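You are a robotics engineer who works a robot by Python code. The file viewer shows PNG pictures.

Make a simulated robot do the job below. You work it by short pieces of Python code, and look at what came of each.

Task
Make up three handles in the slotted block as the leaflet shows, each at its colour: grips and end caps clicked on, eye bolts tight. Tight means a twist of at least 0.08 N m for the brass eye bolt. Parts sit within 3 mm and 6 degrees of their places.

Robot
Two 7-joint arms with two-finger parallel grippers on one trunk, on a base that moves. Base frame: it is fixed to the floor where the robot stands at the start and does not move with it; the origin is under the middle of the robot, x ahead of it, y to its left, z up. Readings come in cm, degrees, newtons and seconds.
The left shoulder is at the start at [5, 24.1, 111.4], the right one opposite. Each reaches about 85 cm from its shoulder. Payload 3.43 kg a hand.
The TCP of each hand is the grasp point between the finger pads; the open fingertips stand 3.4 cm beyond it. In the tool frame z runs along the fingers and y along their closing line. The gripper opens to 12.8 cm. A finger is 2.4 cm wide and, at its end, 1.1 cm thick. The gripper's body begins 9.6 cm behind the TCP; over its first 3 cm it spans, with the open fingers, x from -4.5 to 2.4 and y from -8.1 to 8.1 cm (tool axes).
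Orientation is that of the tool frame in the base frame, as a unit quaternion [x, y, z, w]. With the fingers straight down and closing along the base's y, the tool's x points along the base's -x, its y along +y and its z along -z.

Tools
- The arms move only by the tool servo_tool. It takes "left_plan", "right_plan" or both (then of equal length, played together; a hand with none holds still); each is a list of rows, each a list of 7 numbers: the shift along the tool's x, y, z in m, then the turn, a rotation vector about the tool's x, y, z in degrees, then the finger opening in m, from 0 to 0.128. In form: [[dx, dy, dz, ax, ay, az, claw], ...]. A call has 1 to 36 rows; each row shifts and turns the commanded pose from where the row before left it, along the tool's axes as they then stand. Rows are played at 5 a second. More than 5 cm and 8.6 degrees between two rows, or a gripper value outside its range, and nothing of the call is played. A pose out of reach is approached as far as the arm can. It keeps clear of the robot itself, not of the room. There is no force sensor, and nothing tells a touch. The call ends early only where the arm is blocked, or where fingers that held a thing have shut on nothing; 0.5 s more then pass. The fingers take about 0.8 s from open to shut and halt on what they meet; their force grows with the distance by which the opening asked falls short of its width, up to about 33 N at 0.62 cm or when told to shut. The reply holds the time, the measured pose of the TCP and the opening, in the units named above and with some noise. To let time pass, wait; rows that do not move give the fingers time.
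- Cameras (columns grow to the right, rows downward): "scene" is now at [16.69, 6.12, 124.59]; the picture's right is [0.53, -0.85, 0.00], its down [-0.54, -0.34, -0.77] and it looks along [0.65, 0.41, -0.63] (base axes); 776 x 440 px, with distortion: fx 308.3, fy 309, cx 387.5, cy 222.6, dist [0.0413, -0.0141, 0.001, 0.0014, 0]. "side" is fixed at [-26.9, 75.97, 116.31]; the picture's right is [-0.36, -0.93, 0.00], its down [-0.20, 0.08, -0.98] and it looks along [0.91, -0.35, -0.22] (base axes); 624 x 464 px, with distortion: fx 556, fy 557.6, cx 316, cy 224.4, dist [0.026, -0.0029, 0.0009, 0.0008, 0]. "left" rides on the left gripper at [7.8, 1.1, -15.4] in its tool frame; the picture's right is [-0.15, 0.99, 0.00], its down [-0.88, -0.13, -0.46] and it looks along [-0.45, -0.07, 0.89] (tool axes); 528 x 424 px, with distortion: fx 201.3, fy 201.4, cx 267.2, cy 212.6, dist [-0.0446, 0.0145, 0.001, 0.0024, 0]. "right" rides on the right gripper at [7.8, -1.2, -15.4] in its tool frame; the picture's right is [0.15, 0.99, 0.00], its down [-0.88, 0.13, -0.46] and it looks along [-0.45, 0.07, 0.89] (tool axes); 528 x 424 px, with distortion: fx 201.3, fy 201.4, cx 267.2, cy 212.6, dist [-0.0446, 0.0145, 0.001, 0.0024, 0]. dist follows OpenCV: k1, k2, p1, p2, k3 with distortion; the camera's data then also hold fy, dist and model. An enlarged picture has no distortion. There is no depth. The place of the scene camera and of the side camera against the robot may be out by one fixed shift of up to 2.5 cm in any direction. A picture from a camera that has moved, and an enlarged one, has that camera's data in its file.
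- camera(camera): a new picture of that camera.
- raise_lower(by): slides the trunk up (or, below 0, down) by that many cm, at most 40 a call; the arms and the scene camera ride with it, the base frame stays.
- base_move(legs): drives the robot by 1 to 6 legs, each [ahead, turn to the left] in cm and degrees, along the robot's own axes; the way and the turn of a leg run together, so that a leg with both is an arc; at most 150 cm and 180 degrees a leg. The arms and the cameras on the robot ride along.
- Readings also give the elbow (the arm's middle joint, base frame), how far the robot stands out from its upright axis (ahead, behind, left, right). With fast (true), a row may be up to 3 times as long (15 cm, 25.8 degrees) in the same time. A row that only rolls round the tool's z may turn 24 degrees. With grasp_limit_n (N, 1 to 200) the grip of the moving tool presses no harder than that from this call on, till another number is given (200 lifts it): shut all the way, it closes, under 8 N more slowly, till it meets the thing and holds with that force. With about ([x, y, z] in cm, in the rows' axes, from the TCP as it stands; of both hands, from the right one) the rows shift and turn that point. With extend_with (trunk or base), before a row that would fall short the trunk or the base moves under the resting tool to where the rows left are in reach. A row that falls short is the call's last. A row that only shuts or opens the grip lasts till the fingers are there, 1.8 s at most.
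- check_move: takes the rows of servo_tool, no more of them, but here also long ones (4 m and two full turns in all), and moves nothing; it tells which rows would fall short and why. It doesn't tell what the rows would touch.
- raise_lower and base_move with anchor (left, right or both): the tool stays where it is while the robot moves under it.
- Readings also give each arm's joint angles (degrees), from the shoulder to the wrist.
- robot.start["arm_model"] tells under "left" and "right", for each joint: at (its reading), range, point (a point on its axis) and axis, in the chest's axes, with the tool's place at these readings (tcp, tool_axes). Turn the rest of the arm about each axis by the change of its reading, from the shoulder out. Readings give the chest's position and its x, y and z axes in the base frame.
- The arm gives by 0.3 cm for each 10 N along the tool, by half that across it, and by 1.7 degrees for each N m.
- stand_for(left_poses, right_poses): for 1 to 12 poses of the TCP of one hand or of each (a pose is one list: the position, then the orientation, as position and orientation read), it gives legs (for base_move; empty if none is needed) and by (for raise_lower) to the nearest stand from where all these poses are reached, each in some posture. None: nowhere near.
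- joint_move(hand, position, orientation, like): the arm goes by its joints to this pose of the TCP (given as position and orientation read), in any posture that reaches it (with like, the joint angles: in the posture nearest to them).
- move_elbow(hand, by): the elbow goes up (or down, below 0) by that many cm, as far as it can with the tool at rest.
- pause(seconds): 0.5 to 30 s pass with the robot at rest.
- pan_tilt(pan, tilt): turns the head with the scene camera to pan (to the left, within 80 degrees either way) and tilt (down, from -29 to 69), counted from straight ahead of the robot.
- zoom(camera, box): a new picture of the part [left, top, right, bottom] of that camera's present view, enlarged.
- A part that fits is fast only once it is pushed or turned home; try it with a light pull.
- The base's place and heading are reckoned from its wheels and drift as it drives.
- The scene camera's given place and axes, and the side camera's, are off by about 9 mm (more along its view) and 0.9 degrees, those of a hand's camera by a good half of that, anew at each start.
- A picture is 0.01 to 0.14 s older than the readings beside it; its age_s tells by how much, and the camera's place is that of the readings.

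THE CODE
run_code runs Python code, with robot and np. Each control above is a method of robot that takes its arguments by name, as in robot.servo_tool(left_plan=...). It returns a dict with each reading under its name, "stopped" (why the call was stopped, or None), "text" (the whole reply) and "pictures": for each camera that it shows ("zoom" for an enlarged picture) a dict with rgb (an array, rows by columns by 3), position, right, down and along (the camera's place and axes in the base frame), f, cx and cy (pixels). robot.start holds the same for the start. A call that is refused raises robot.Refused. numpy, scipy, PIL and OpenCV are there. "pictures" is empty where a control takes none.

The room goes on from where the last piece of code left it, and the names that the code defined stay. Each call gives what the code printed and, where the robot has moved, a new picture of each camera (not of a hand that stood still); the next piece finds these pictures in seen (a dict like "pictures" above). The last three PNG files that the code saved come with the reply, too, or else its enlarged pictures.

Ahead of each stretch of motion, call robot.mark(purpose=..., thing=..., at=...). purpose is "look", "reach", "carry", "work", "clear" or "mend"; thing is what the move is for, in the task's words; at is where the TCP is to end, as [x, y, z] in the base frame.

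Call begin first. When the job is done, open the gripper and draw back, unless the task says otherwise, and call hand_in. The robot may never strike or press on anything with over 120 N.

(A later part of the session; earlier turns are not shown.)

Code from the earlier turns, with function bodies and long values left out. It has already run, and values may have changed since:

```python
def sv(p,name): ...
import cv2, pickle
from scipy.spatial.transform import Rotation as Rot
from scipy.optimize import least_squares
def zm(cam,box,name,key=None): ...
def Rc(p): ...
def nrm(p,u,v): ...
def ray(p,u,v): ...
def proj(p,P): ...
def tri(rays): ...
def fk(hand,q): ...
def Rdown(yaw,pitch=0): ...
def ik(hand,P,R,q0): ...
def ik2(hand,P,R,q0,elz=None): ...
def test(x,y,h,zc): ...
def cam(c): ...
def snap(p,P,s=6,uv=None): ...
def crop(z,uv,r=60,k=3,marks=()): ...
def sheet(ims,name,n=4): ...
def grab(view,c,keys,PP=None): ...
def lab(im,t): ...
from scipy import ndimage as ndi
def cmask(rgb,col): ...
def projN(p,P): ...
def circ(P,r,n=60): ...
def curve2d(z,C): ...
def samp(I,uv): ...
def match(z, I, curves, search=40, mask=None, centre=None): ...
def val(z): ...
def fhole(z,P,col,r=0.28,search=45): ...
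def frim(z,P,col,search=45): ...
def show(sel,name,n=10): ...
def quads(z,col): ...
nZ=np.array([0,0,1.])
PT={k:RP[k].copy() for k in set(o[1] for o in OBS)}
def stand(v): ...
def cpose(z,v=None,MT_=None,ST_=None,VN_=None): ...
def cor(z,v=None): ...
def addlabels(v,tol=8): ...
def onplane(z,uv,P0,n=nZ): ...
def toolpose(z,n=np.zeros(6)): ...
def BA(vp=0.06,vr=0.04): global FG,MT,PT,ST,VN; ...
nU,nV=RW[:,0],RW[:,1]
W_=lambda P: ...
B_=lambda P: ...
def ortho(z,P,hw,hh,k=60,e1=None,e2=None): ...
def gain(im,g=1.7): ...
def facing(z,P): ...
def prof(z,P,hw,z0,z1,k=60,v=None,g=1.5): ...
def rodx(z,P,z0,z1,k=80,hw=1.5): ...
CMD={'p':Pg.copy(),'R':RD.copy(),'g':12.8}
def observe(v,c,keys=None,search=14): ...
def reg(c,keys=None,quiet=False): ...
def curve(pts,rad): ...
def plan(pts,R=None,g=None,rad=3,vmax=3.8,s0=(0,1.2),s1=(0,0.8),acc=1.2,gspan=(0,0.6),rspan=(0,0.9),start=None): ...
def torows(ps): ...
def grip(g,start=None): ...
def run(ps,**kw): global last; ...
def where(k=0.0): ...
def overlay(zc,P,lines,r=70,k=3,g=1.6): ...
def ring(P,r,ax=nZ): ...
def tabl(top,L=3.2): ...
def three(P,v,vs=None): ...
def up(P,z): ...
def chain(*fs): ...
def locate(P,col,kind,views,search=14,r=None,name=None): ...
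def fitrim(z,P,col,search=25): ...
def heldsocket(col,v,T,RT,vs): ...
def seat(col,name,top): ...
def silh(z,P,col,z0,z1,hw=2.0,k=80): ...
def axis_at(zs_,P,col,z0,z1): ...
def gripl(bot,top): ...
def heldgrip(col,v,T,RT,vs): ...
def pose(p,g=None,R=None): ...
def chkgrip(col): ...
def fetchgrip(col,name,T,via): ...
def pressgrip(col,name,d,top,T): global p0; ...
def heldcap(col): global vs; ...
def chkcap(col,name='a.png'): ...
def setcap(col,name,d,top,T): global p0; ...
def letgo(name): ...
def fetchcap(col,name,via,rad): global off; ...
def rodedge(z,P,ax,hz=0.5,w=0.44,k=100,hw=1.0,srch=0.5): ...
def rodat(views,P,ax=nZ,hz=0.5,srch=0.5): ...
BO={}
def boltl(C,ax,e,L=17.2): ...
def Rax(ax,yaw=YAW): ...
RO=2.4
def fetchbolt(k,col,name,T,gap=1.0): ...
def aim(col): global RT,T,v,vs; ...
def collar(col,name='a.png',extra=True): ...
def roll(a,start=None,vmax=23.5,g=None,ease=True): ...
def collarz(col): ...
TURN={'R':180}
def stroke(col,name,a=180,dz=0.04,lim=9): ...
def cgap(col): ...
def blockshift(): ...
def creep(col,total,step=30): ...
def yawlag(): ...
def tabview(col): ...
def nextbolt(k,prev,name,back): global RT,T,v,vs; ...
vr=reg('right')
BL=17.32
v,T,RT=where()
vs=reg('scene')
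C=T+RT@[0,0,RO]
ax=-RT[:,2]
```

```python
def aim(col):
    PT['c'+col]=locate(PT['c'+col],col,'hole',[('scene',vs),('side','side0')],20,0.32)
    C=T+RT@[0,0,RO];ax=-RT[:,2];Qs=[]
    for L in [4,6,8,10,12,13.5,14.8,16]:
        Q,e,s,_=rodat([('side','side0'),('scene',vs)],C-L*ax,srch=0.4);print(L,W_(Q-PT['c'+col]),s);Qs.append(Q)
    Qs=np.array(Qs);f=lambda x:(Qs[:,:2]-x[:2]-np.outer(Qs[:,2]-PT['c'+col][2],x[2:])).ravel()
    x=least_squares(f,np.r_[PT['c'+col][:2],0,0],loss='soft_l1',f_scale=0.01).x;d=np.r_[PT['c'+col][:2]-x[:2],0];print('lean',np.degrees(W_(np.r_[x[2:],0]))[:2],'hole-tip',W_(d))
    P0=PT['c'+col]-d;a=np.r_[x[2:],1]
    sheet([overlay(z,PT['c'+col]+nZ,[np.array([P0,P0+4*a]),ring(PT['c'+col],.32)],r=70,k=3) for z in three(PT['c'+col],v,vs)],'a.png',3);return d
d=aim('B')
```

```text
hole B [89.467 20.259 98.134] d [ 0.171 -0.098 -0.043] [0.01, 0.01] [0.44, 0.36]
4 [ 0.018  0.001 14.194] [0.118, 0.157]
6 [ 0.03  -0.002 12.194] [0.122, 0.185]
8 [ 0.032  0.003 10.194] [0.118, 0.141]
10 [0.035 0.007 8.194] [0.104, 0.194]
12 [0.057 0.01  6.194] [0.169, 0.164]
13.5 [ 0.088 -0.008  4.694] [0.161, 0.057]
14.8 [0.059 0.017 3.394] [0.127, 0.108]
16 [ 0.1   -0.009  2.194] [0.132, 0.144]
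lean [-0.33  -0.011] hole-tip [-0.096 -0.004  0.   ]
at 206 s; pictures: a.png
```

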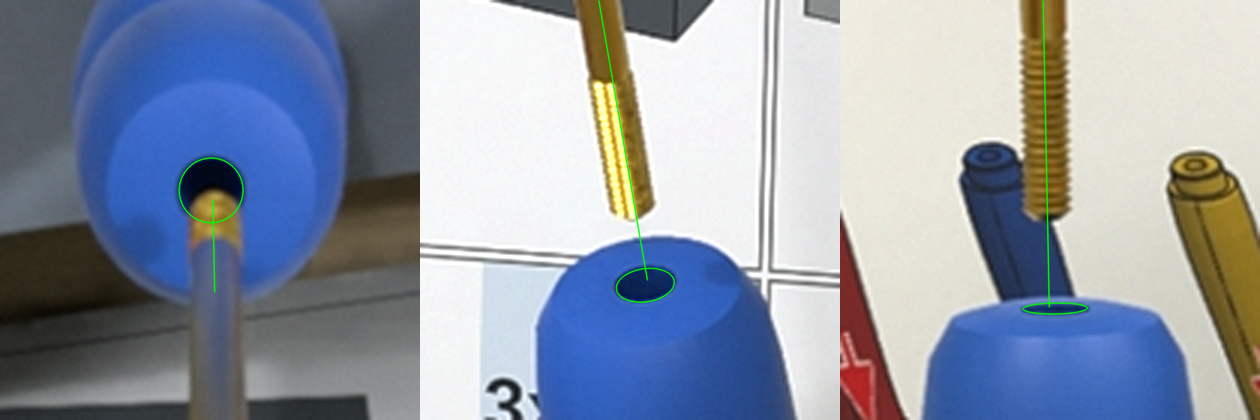

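```python
def ringpic():
    z=zm('left',[224,160,312,230],None)['rgb'].astype(float);m_=(z[...,0]-z[...,2])/(z[...,0]+8)>0.3;m_=m_[150:,215:310];return np.where(m_.sum(1)>3)[0].max()
def feed(col,name,d):
    global v,T,RT,vs
    p1=CMD['p']+d+0.3*(T-CMD['p'])*[1,1,0];a0=ringpic();E=up(PT['c'+col],102.36)
    robot.mark(purpose='carry',thing=name,at=E.tolist())
    run([pose(p1-a*nZ) for a in(0.4,0.75,1.1,1.6)])
    v,T,RT=where();a1=ringpic();print('ring edge in hand picture',a0,a1);assert abs(a1-a0)<4 and T[2]-CMD['p'][2]<0.25
    run(plan([p1-4*nZ,E],vmax=2.2,s0=(1,0.9),s1=(1.0,0.35),acc=0.6))
    v,T,RT=where();vs=reg('scene');collar(col);print(ringpic())
feed('B','second eye bolt',d);print(cgap('B'))
```

```text
t 207.6 rows 4 stop None read [ 89.27   20.371 117.19 ] read-cmd [-0.083  0.119  0.136] [-0.06 -0.25  0.21] gap 0.4 [121.9, 49.5, -109.1, 61.4, 104.9, -104.6, 35.3] chest z 121.74
left94 n [ 0.037  0.072  0.008 -0.034  0.018 -0.001] {'ltR': 0.0, 'ltY': 0.2, 'ltB': 0.3}
tool [ 89.339  20.252 117.138] tool-cmd [-0.014  0.     0.084] rot vs cmd [-0.118 -0.107  0.159]
ring edge in hand picture 232 169
Traceback (most recent call last):
  File "code69", line 12, in <module>
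    feed('B','second eye bolt',d);print(cgap('B'))
    ~~~~^^^^^^^^^^^^^^^^^^^^^^^^^
  File "code69", line 9, in feed
    v,T,RT=where();a1=ringpic();print('ring edge in hand picture',a0,a1);assert abs(a1-a0)<4 and T[2]-CMD['p'][2]<0.25
                                                                                ^^^^^^^^^^^^^^^^^^^^^^^^^^^^^^^^^^^^^^
AssertionError
at 208 s; pictures: scene, left, side, 1760_zoom.png, 1761_zoom.png, 1762_zoom.png
```

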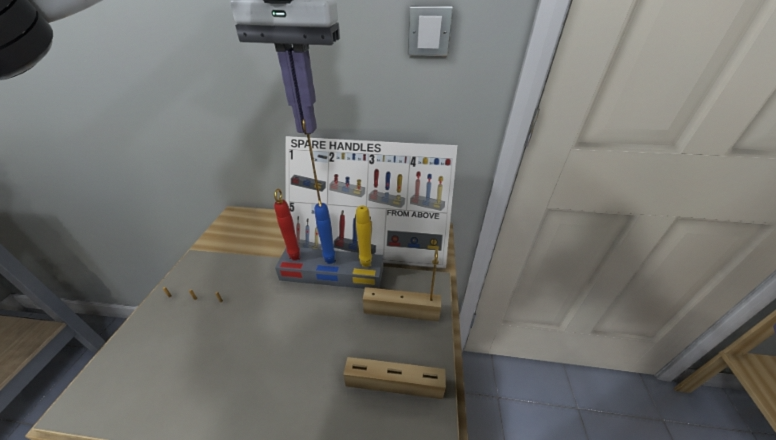

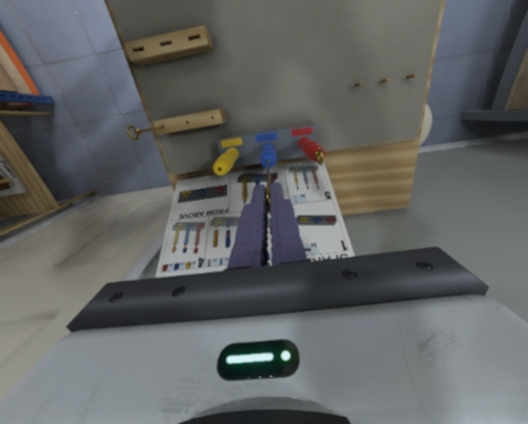

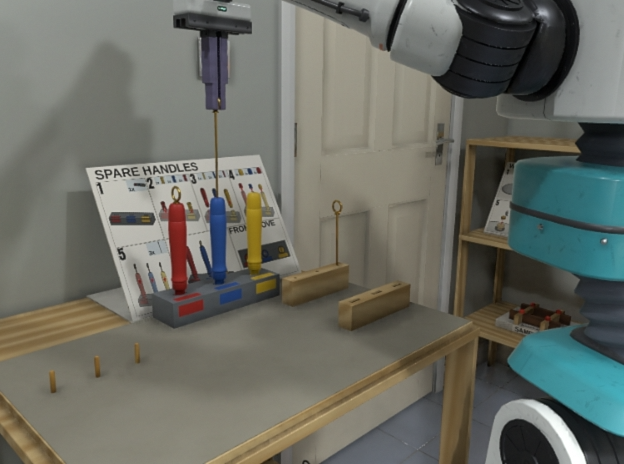

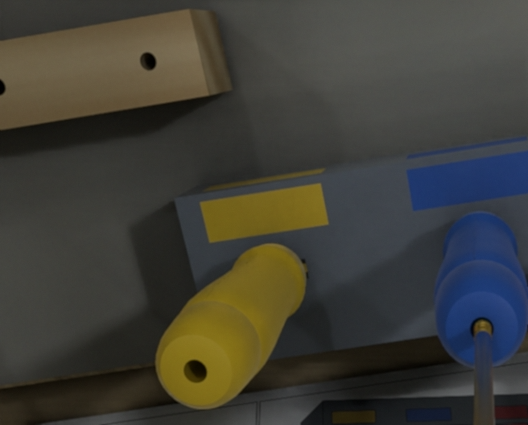

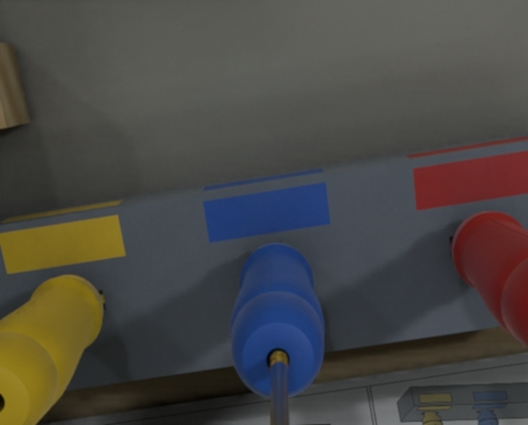

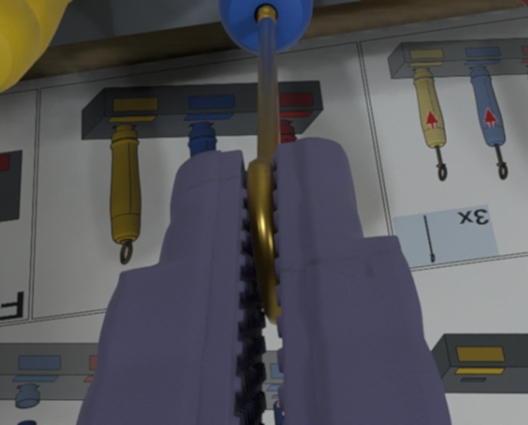

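```python
def inview(col):
    C=T+RT@[0,0,RO];ax=-RT[:,2]
    sheet([overlay(z,PT['c'+col]+nZ,[ring(PT['c'+col],.32)],r=70,k=2) for z in three(PT['c'+col],v,vs)[1:]]+[overlay(z,C-nZ,boltl(C,ax,nU,BL),r=70,k=2) for z in three(C,v,vs)[1:]],'a.png',4)
inview('B')
```

```text
at 208 s; pictures: a.png
```

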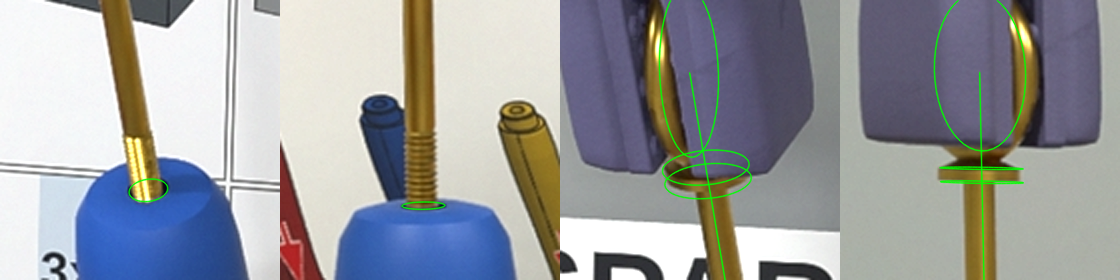

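```python
def lower(col,name):
    global v,T,RT,vs
    E=up(PT['c'+col],102.3);robot.mark(purpose='carry',thing=name,at=E.tolist())
    run(plan([CMD['p']-2.4*nZ,E],vmax=2.2,s0=(1,0.9),s1=(1.0,0.35),acc=0.6))
    v,T,RT=where();vs=reg('scene');collar(col)
lower('B','second eye bolt');print(cgap('B'))
```

```text
t 210.3 rows 12 stop None read [ 89.34   20.404 102.43 ] read-cmd [-0.127  0.146  0.13 ] [ 0.05 -0.22  0.21] gap 0.4 [110.1, 55.9, -114.2, 73.0, 102.7, -86.3, 39.2] chest z 121.78
left95 n [ 0.049 -0.016 -0.166  0.019  0.014  0.004] {'ltR': 0.2, 'ltY': 0.3, 'ltB': 0.1}
tool [ 89.439  20.311 102.468] tool-cmd [-0.028  0.052  0.168] rot vs cmd [ 0.041 -0.127  0.124]
scene96 n [ 0.018 -0.012 -0.026  0.005 -0.001 -0.007] {'lfR': 0.3, 'ltR': 0.0, 'lfY': 0.3, 'ltY': 0.1, 'lfB': 0.3, 'ltB': 0.4}
0.436
at 210 s; pictures: scene, left, side, a.png
```

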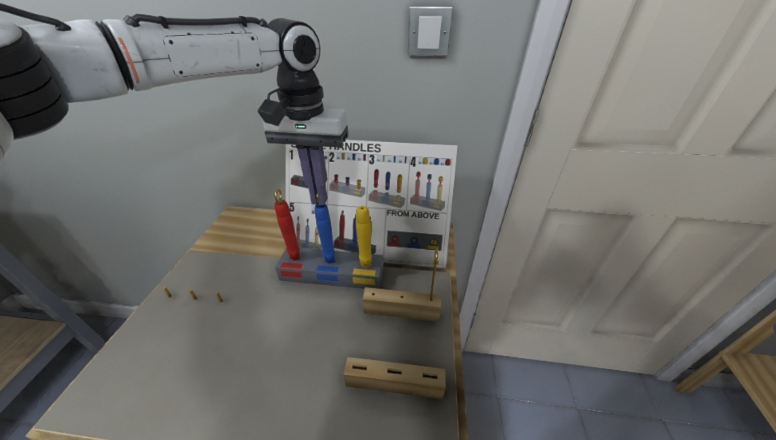

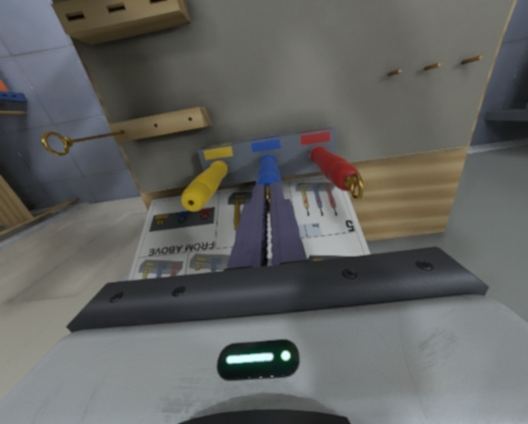

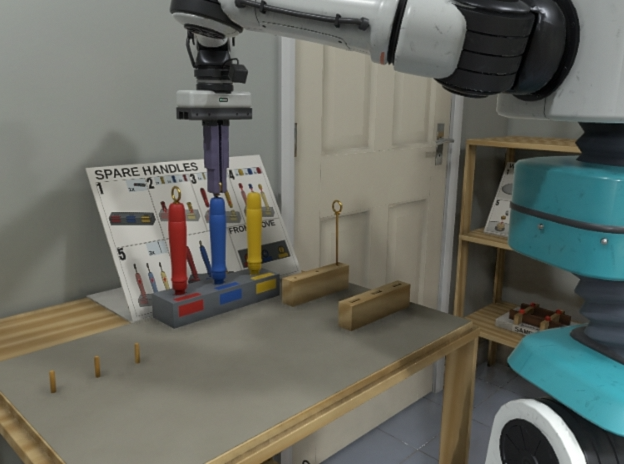

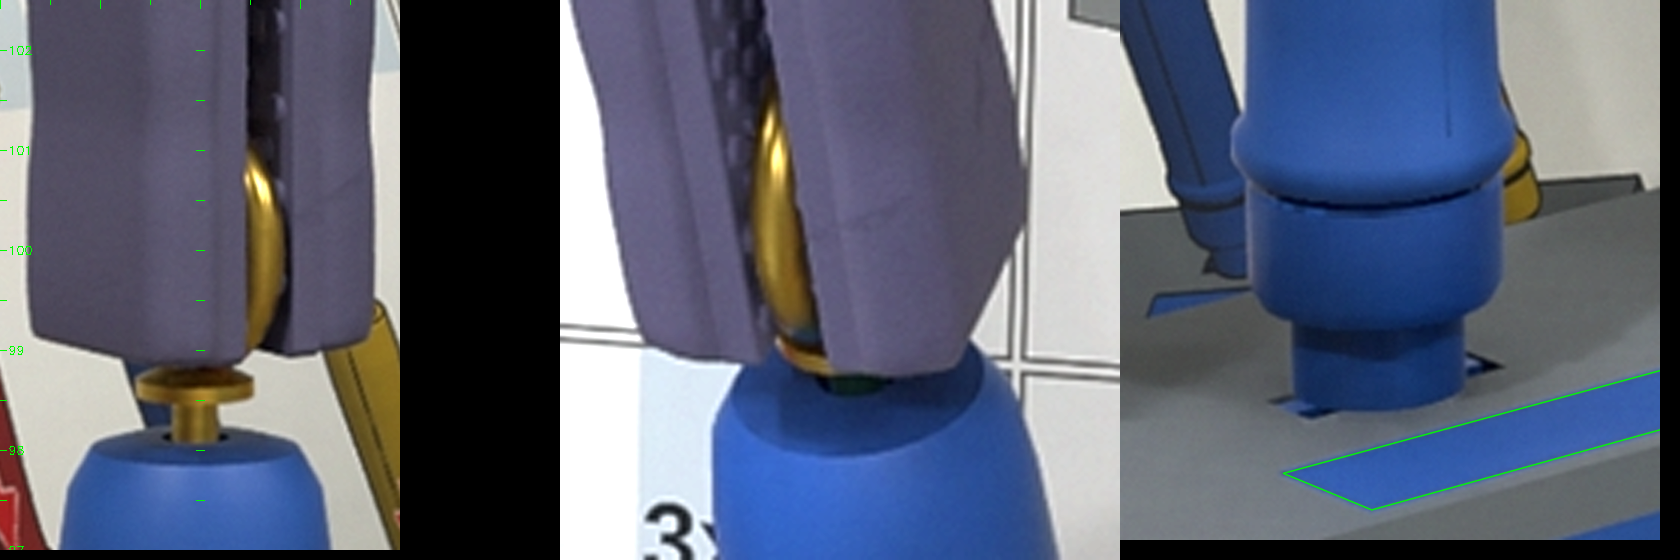

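```python
def screwdown(col,name,check=True):
    robot.mark(purpose='work',thing=name,at=CMD['p'].tolist())
    r=run(roll(180),grasp_limit_n=9);TURN[col]=180
    for i in range(7):
        g=cgap(col);print(TURN[col],'gap',g)
        if r['left_finger_gap']>0.5 or i==6: break
        if check and i in(1,2): assert g<0.436-0.03*(i+1)
        r=stroke(col,name)
screwdown('B','second eye bolt')
vs=reg('scene');collar('B')
```

```text
t 212.5 rows 9 stop None read [ 89.363  20.383 102.38 ] read-cmd [-0.104  0.124  0.08 ] [ 0.06  0.25 -0.01] gap 0.4 [104.9, 56.9, -105.6, 72.9, 98.5, -89.3, -140.1] chest z 121.74
180 gap 0.371
t 220.2 rows 20 stop None read [ 89.32   20.337 102.29 ] read-cmd [-0.147  0.078  0.03 ] [-0.1   0.45  0.1 ] gap 0.4 [105.3, 57.0, -106.8, 73.4, 98.8, -88.4, -139.9] chest z 121.86
360 gap 0.321
t 227.9 rows 20 stop None read [ 89.365  20.338 102.29 ] read-cmd [-0.103  0.08   0.07 ] [ 0.    0.   -0.01] gap 0.4 [104.1, 57.0, -104.9, 72.8, 98.2, -89.3, -140.2] chest z 121.86
540 gap 0.276
t 235.5 rows 20 stop None read [ 89.337  20.373 102.27 ] read-cmd [-0.131  0.114  0.09 ] [-0.02  0.11  0.1 ] gap 0.4 [104.4, 57.1, -105.4, 73.1, 98.3, -89.0, -140.2] chest z 121.86
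720 gap 0.216
t 243.5 rows 20 stop None read [ 89.326  20.422 102.11 ] read-cmd [-0.141  0.163 -0.03 ] [-0.02  0.11 -0.01] gap 0.4 [105.1, 57.0, -106.6, 73.2, 98.8, -88.6, -139.9] chest z 121.85
900 gap 0.146
t 251.3 rows 20 stop None read [ 89.354  20.387 102.11 ] read-cmd [-0.113  0.128  0.01 ] [-0.02  0.11 -0.01] gap 0.4 [104.4, 57.1, -105.5, 73.2, 98.3, -88.9, -140.0] chest z 121.88
1080 gap 0.096
t 258.8 rows 20 stop None read [ 89.34   20.404 102.1  ] read-cmd [-0.127  0.146  0.04 ] [-0.02  0.11 -0.01] gap 0.4 [104.4, 57.1, -105.5, 73.2, 98.2, -89.0, -139.9] chest z 121.87
1260 gap 0.046
scene97 n [ 0.02  -0.015 -0.038  0.005 -0.001 -0.004] {'lfR': 0.4, 'ltR': 0.3, 'lfY': 0.3, 'ltY': 0.3, 'lfB': 0.4, 'ltB': 0.1}
at 259 s; pictures: scene, left, side, a.png
```

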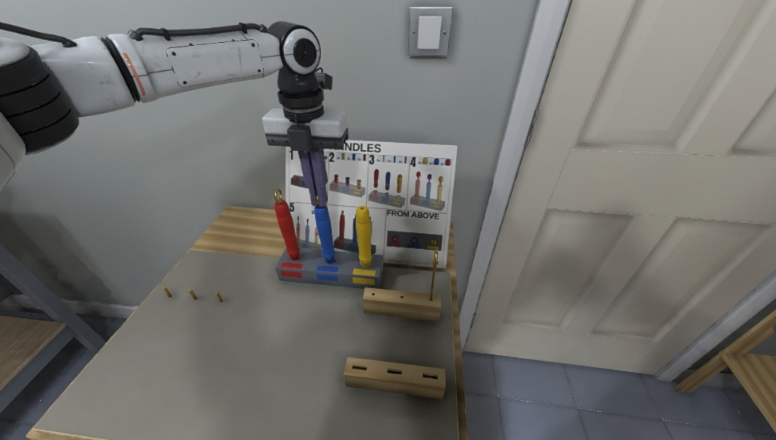

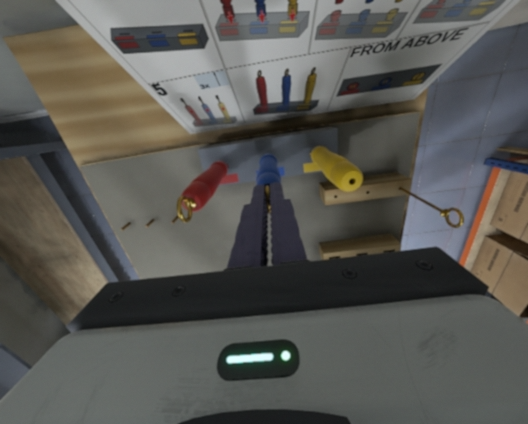

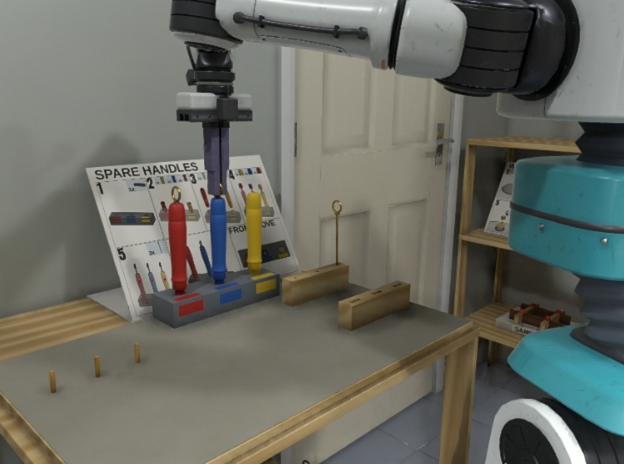

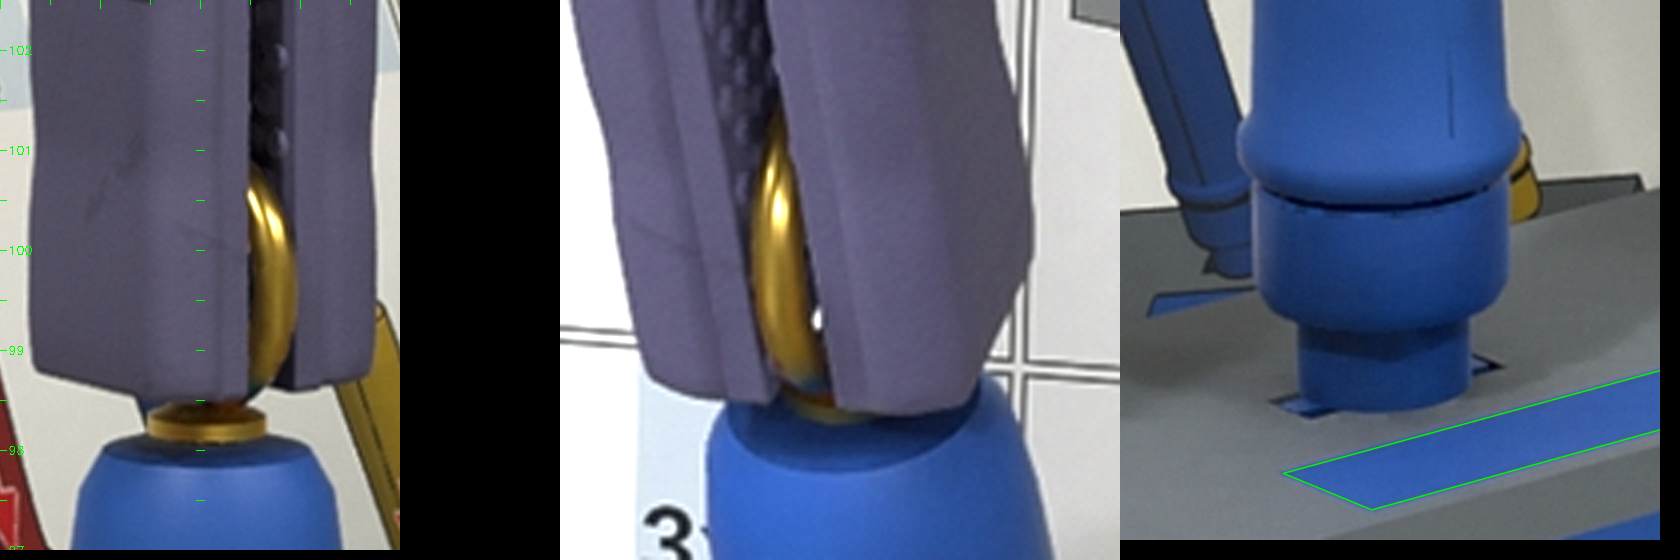

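```python
def tighten(col,name):
    global vs,vr
    y0=yawlag();r=stroke(col,name,172,0.0,12);print('no-load lag',y0,'now',yawlag())
    if r['left_finger_gap']<0.5: creep(col,27,9)
    print(TURN[col],'lag',yawlag(),'gap',cgap(col),blockshift());vs=reg('scene');vr=reg('right');collar(col);sheet(tabview(col),'b.png',3)
tighten('B','second eye bolt')
```

```text
t 266.0 rows 19 stop None read [ 89.491  20.445 102.09 ] read-cmd [0.024 0.187 0.03 ] [-0.03  0.11  0.07] gap 0.4 [105.1, 56.7, -106.9, 72.8, 99.0, -88.5, -132.2] chest z 121.89
no-load lag 0.03 now 0.07
t 266.6 rows 1 stop None read [ 89.473  20.454 102.09 ] read-cmd [0.006 0.195 0.03 ] [0.   0.   0.05] gap 0.4 [104.6, 56.9, -106.0, 73.0, 98.6, -88.7, -141.1] chest z 121.89
1441 block [ 0.006  0.001 -0.001  0.02 ]
t 267.6 rows 1 stop None read [ 89.468  20.467 102.09 ] read-cmd [0.001 0.208 0.03 ] [-0.13  0.1  -0.25] gap 0.56 [104.0, 57.0, -105.1, 72.9, 98.2, -89.1, -149.8] chest z 121.89
1450 block [ 0.008 -0.    -0.003  0.02 ]
1450 lag -0.25 gap 0.016 [ 0.01  -0.    -0.002  0.021]
scene98 n [ 0.027 -0.016 -0.06   0.004 -0.003 -0.004] {'lfR': 0.6, 'ltR': 0.2, 'lfY': 0.5, 'ltY': 0.3, 'lfB': 0.5, 'ltB': 0.2}
right99 n [ 0.042 -0.065 -0.016  0.038  0.022 -0.045] {'ltR': 0.7, 'lfR': 0.4, 'ltB': 0.1, 'lfB': 0.5}
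at 268 s; pictures: scene, left, side, a.png, b.png
```

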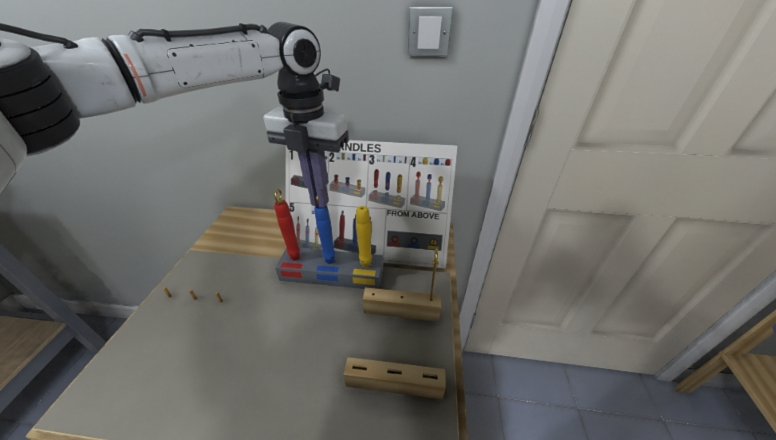

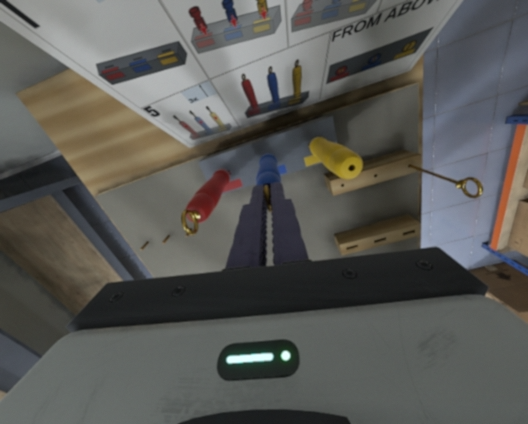

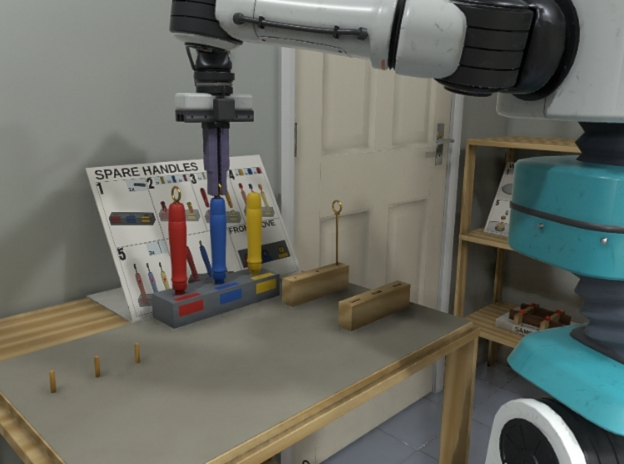

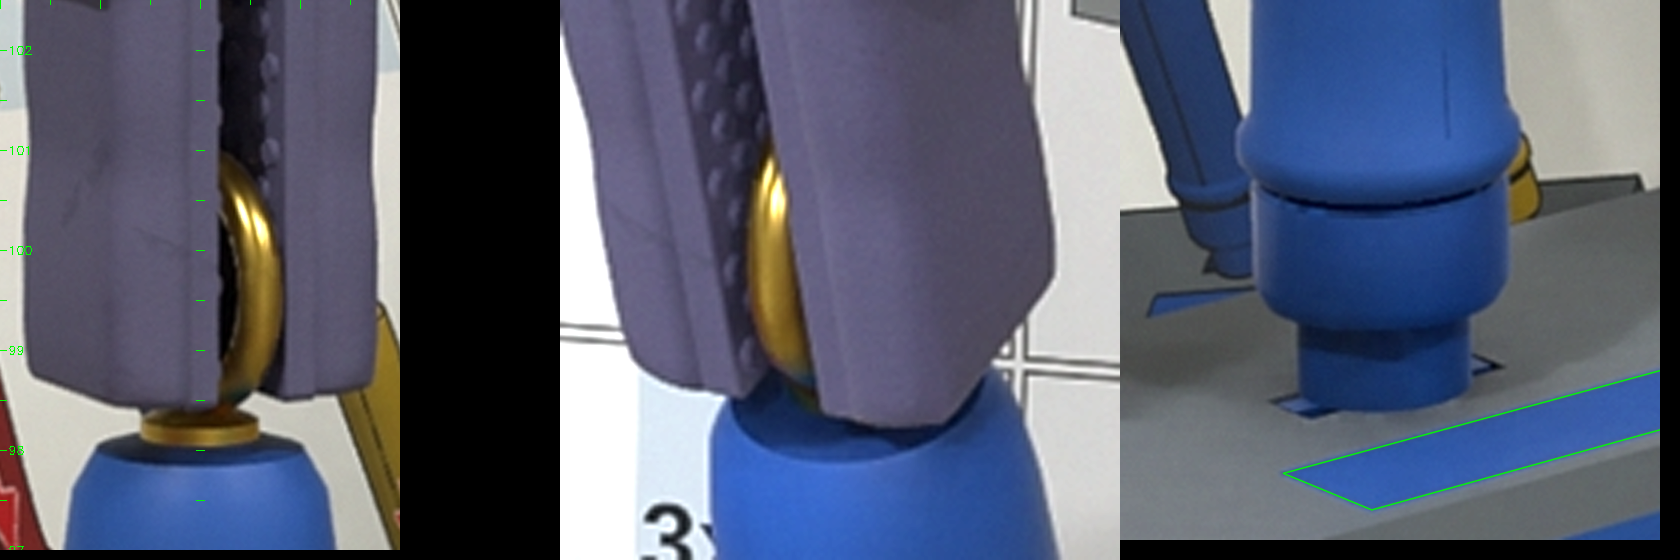

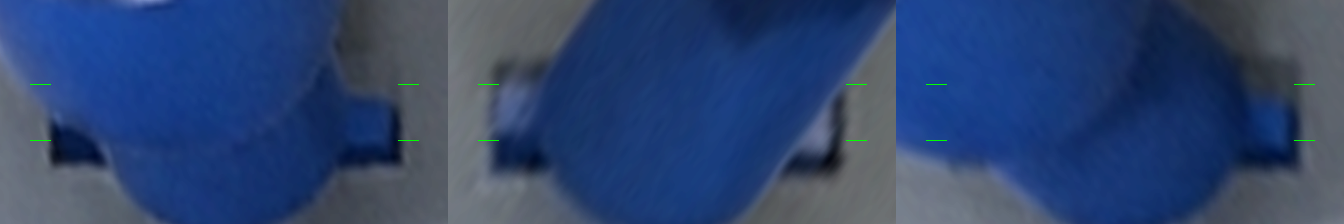

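```python
nextbolt('e3','second eye bolt','third eye bolt',10)
vr=reg('right');sheet(tabview('B'),'b.png',3);collar('B','c.png')
P=locate(PT['cY'],'Y','hole',[('scene',vs),('side','side0')],20,0.32)
if P is not None: PT['cY']=P
```

```text
t 268.8 rows 3 stop None read [ 89.478  20.44  102.09 ] read-cmd [0.01  0.182 0.03 ] [-0.11 -0.02  0.33] gap 3.78 [103.7, 57.0, -104.6, 72.8, 98.0, -89.2, -140.4] chest z 121.89
[-10.3 -20.7 -20.7 -20.7 -20.7 -20.7 -20.7 -20.7 -16.6  -8.3   0. ]
t 271.4 rows 11 stop None read [ 81.277  -2.942 100.13 ] read-cmd [-0.173  0.215 -0.209] [-0.32 -0.12  0.1 ] gap 2.17 [106.5, 28.2, -114.1, 74.8, 109.6, -79.1, 66.6] chest z 121.86
left100 n [-0.101  0.081 -0.093 -0.016  0.014  0.017] {'ltR': 0.2, 'ltY': 0.7, 'ltB': 0.4}
tool [ 81.322  -3.181 100.201] tool-cmd [-0.127 -0.024 -0.137] rot vs cmd [-0.348 -0.077 -0.   ]
scene101 n [ 0.019 -0.016 -0.042  0.006 -0.    -0.009] {'lfR': 0.1, 'ltR': 0.1, 'lfY': 0.5, 'ltY': 0.3, 'lfB': 0.6, 'ltB': 0.2}
ring in tool [-0.117 -0.011  5.56 ]
right102 n [ 0.036 -0.063 -0.015  0.036  0.019 -0.044] {'ltR': 0.7, 'lfR': 0.4, 'ltB': 0.1, 'lfB': 0.4}
few views [0.48, 0.01]
at 271 s; pictures: scene, left, side, a.png, b.png, c.png
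```

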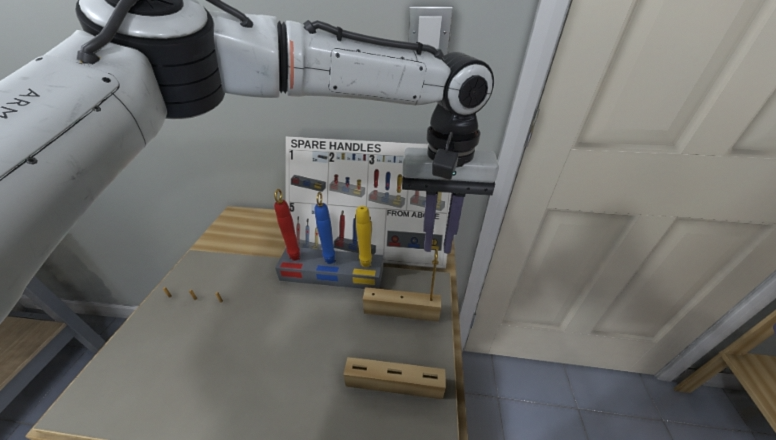

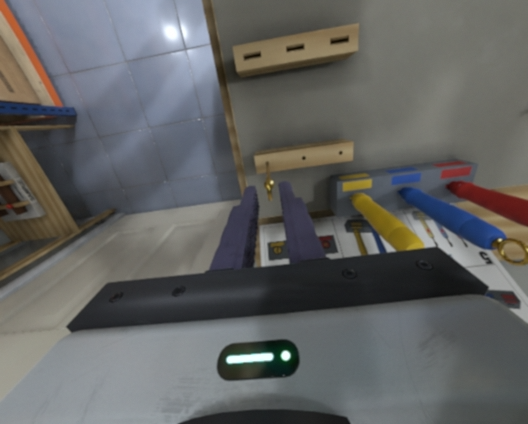

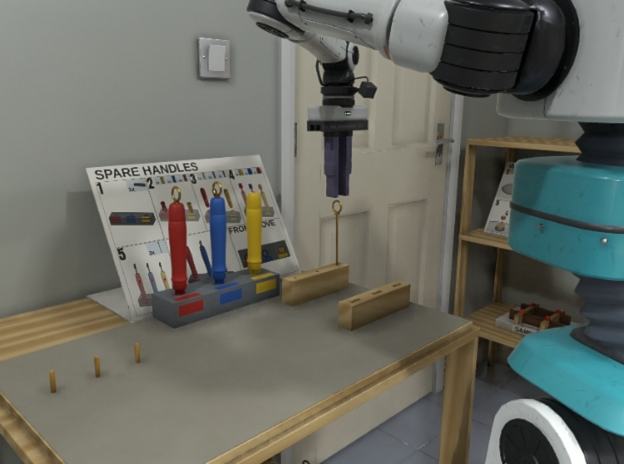

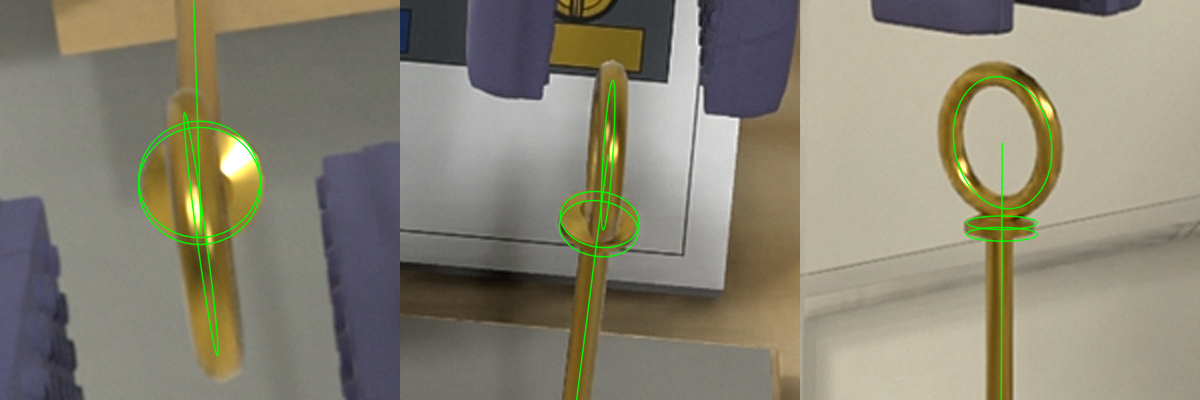

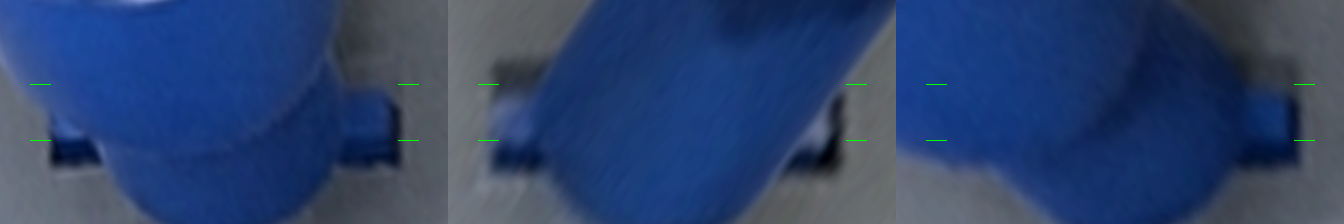

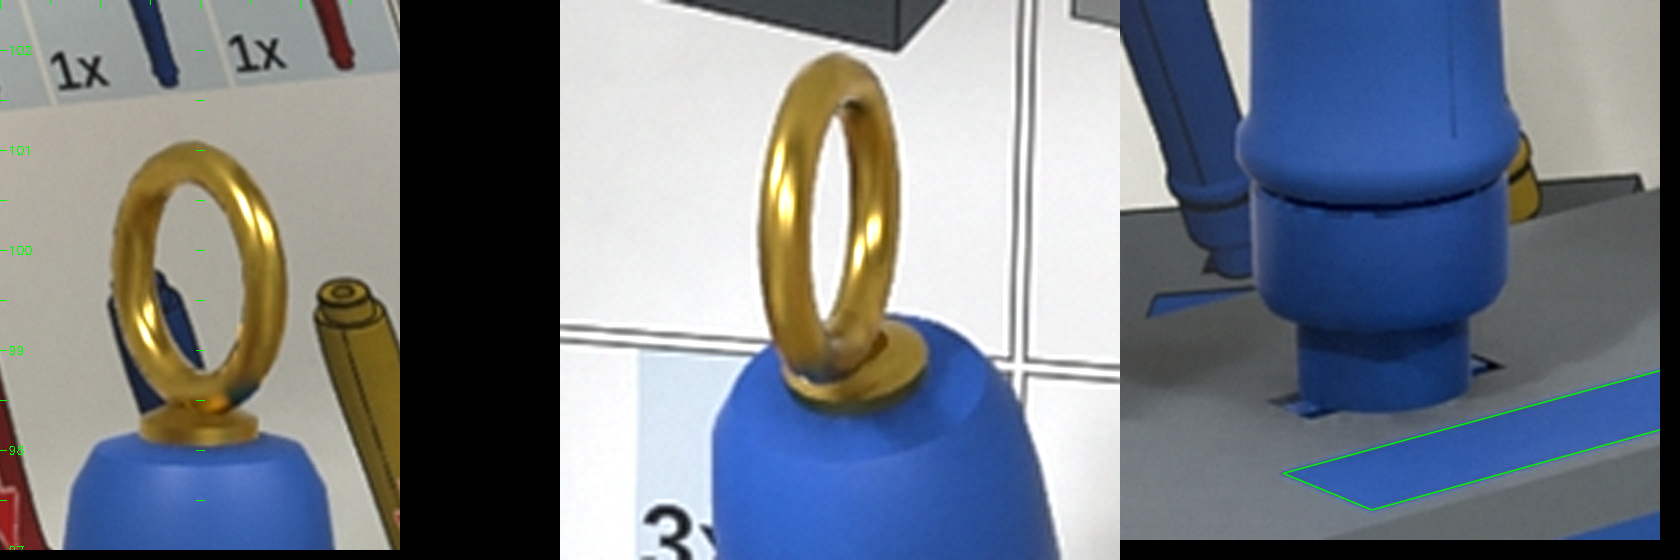

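```python
def fhole(z,P,col,r=0.28,search=45):
    m_=None
    if z['cam']!='side' or search>20:
        m_=ndi.binary_fill_holes(ndi.binary_closing(cmask(z['rgb'],col),iterations=2));m_=ndi.binary_erosion(m_,iterations=4)
    else: search=8
    sh,s=match(z,z['rgb'].max(2)/100.,[(circ(P,r,40),1)],search,m_);return proj(z,P)+sh,s
PT['cY']=locate(PT['cY'],'Y','hole',[('scene',vs),('side','side0')],20,0.32)
assert np.linalg.norm(W_(PT['cY'])-[89.47,11.76,98.13])<0.15
fetchbolt('e3','Y','third eye bolt',T,0.8)
v,T,RT=where();vs=reg('scene');d=aim('Y')
```

```text
hole Y [89.47  11.747 98.129] d [ 0.004 -0.015 -0.017] [0.01, 0.01] [0.48, 0.38]
t 274.2 rows 4 stop None read [81.36  -3.024 97.09 ] read-cmd [-0.097  0.143 -0.032] [-0.2  -0.09  0.21] gap 0.4 [103.2, 28.2, -114.5, 74.9, 107.6, -76.2, 66.8] chest z 121.85
every row is in reach
t 277.5 rows 14 stop None read [ 89.326  11.925 118.46 ] read-cmd [-0.145  0.177 -0.189] [-0.22 -0.05  0.35] gap 0.41 [121.3, 36.8, -111.5, 54.0, 111.0, -103.0, 39.7] chest z 121.83
left103 n [ 0.033  0.031 -0.041 -0.006  0.024  0.   ] {'ltR': 0.1, 'ltY': 0.3, 'ltB': 0.2}
tool [ 89.346  11.77  118.706] tool-cmd [-0.125  0.023  0.057] rot vs cmd [-0.049 -0.048  0.223]
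scene104 n [ 0.029 -0.021 -0.055  0.009  0.    -0.007] {'lfR': 0.2, 'ltR': 0.1, 'lfY': 0.6, 'ltY': 0.2, 'lfB': 0.5, 'ltB': 0.1}
hole Y [89.467 11.75  98.132] d [-0.003  0.002  0.002] [0.01, 0.01] [0.48, 0.39]
4 [-0.072  0.015 14.174] [0.113, 0.15]
6 [-0.071  0.017 12.174] [0.112, 0.168]
8 [-0.047  0.014 10.174] [0.11, 0.183]
10 [-0.057  0.013  8.174] [0.096, 0.189]
12 [-0.034  0.009  6.174] [0.151, 0.091]
13.5 [-0.032  0.01   4.674] [0.141, 0.078]
14.8 [-0.031  0.012  3.374] [0.116, 0.091]
16 [-0.001 -0.011  2.174] [0.141, 0.141]
lean [-0.27   0.071] hole-tip [ 0.008 -0.001  0.   ]
at 277 s; pictures: scene, left, side, a.png
```

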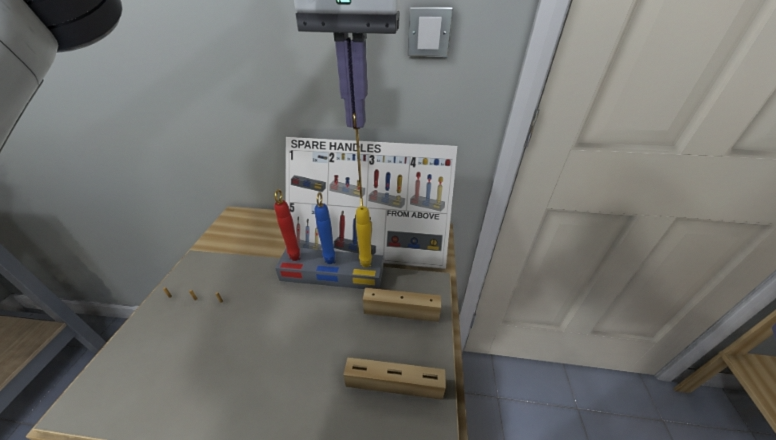

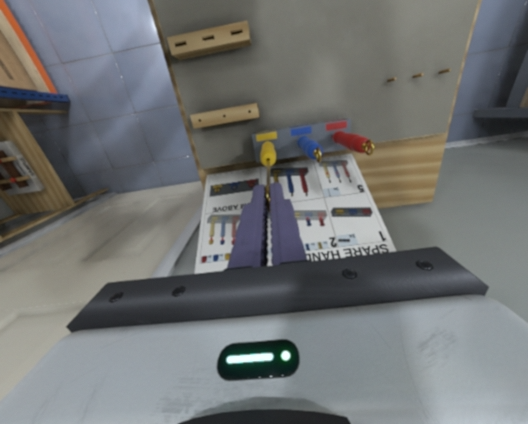

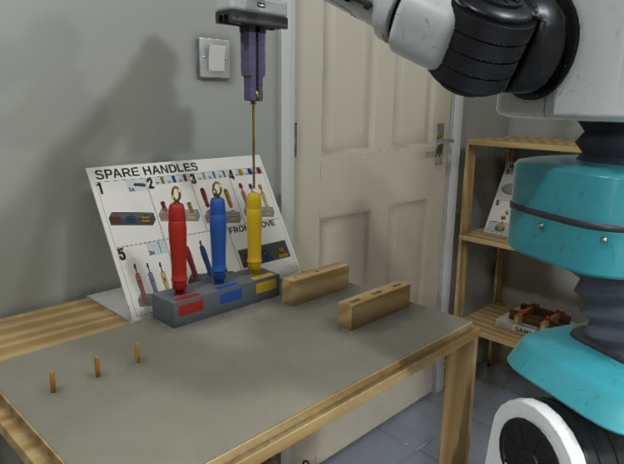

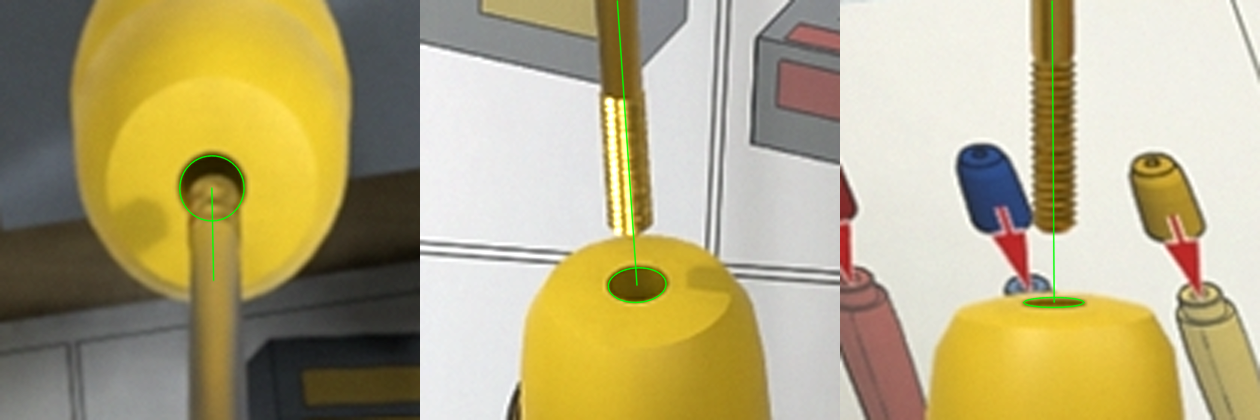

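```python
p1=CMD['p']+B_([-0.01,0,0])
robot.mark(purpose='carry',thing='third eye bolt',at=up(PT['cY'],102.4).tolist())
run([pose(p1-a*nZ) for a in(0.35,0.7,1.05,1.6)])
v,T,RT=where();vs=reg('scene');inview('Y')
```

```text
t 278.8 rows 4 stop None read [ 89.293  11.83  117.1  ] read-cmd [-0.167  0.082  0.051] [-0.22 -0.05  0.35] gap 0.41 [120.2, 38.2, -111.3, 56.7, 110.5, -101.3, 40.9] chest z 121.83
left105 n [-0.029  0.002 -0.004 -0.001 -0.006 -0.025] {'ltR': 0.2, 'ltY': 0.2, 'ltB': 0.1}
tool [ 89.32   11.76  117.139] tool-cmd [-0.14   0.012  0.09 ] rot vs cmd [-0.055  0.033  0.306]
scene106 n [ 0.02  -0.019 -0.046  0.009 -0.003 -0.007] {'lfR': 0.1, 'ltR': 0.2, 'lfY': 0.4, 'ltY': 0.4, 'lfB': 0.5, 'ltB': 0.1}
at 279 s; pictures: scene, left, side, a.png
```

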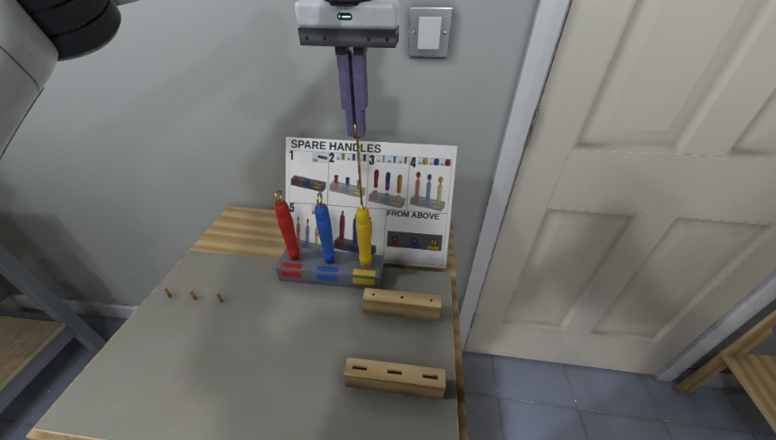

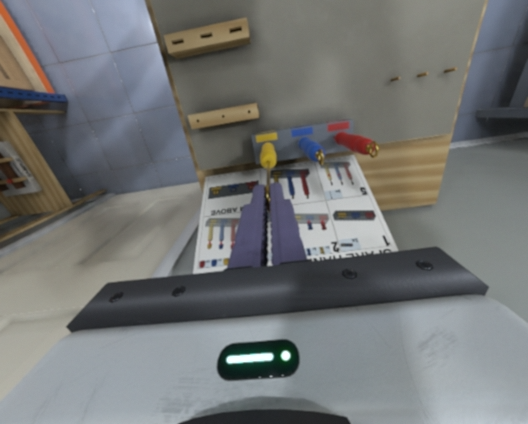

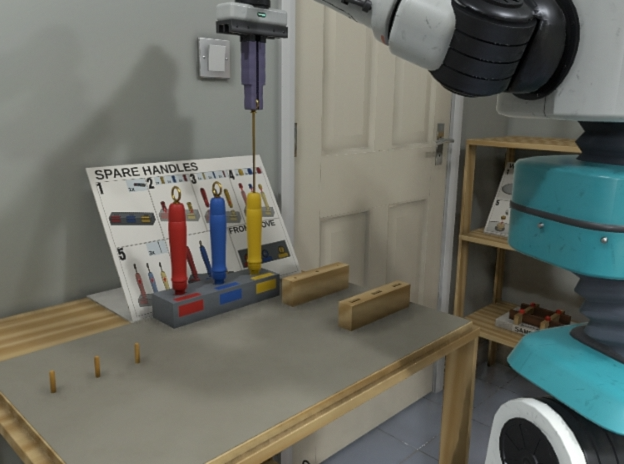

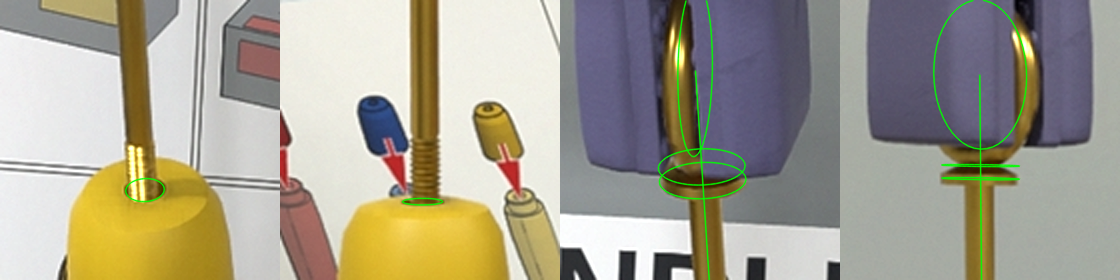

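```python
E=up(PT['cY']+0.06*nU,102.36);robot.mark(purpose='carry',thing='third eye bolt',at=E.tolist())
run(plan([CMD['p']-2.4*nZ,E],vmax=2.2,s0=(1,0.9),s1=(1.0,0.35),acc=0.6))
v,T,RT=where();vs=reg('scene');collar('Y')
assert 102.4<T[2]<102.75
robot.mark(purpose='work',thing='third eye bolt',at=CMD['p'].tolist())
r=run(roll(180),grasp_limit_n=9);TURN['Y']=180
vs=reg('scene');collar('Y','b.png')
```

```text
t 281.5 rows 12 stop None read [ 89.341  11.863 102.55 ] read-cmd [-0.186  0.113  0.19 ] [-0.09 -0.14  0.35] gap 0.41 [108.9, 44.1, -115.2, 68.7, 106.8, -84.1, 45.7] chest z 121.78
left107 n [-0.099  0.005  0.01  -0.003 -0.042  0.01 ] {'ltR': 0.1, 'ltY': 0.3, 'ltB': 0.2}
tool [ 89.408  11.766 102.586] tool-cmd [-0.119  0.016  0.226] rot vs cmd [ 0.053 -0.089  0.229]
scene108 n [ 0.015 -0.013 -0.026  0.005 -0.    -0.009] {'lfR': 0.3, 'ltR': 0.4, 'lfY': 0.4, 'ltY': 0.2, 'lfB': 0.5, 'ltB': 0.2}
t 283.7 rows 9 stop None read [ 89.407  11.887 102.5  ] read-cmd [-0.12   0.137  0.14 ] [-0.05  0.22  0.33] gap 0.41 [103.5, 45.5, -105.4, 68.7, 100.7, -88.0, -133.4] chest z 121.76
scene109 n [ 0.022 -0.016 -0.031  0.007  0.    -0.009] {'lfR': 0.3, 'ltR': 0.2, 'lfY': 0.3, 'ltY': 0.4, 'lfB': 0.3, 'ltB': 0.1}
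at 284 s; pictures: scene, left, side, a.png, b.png
```

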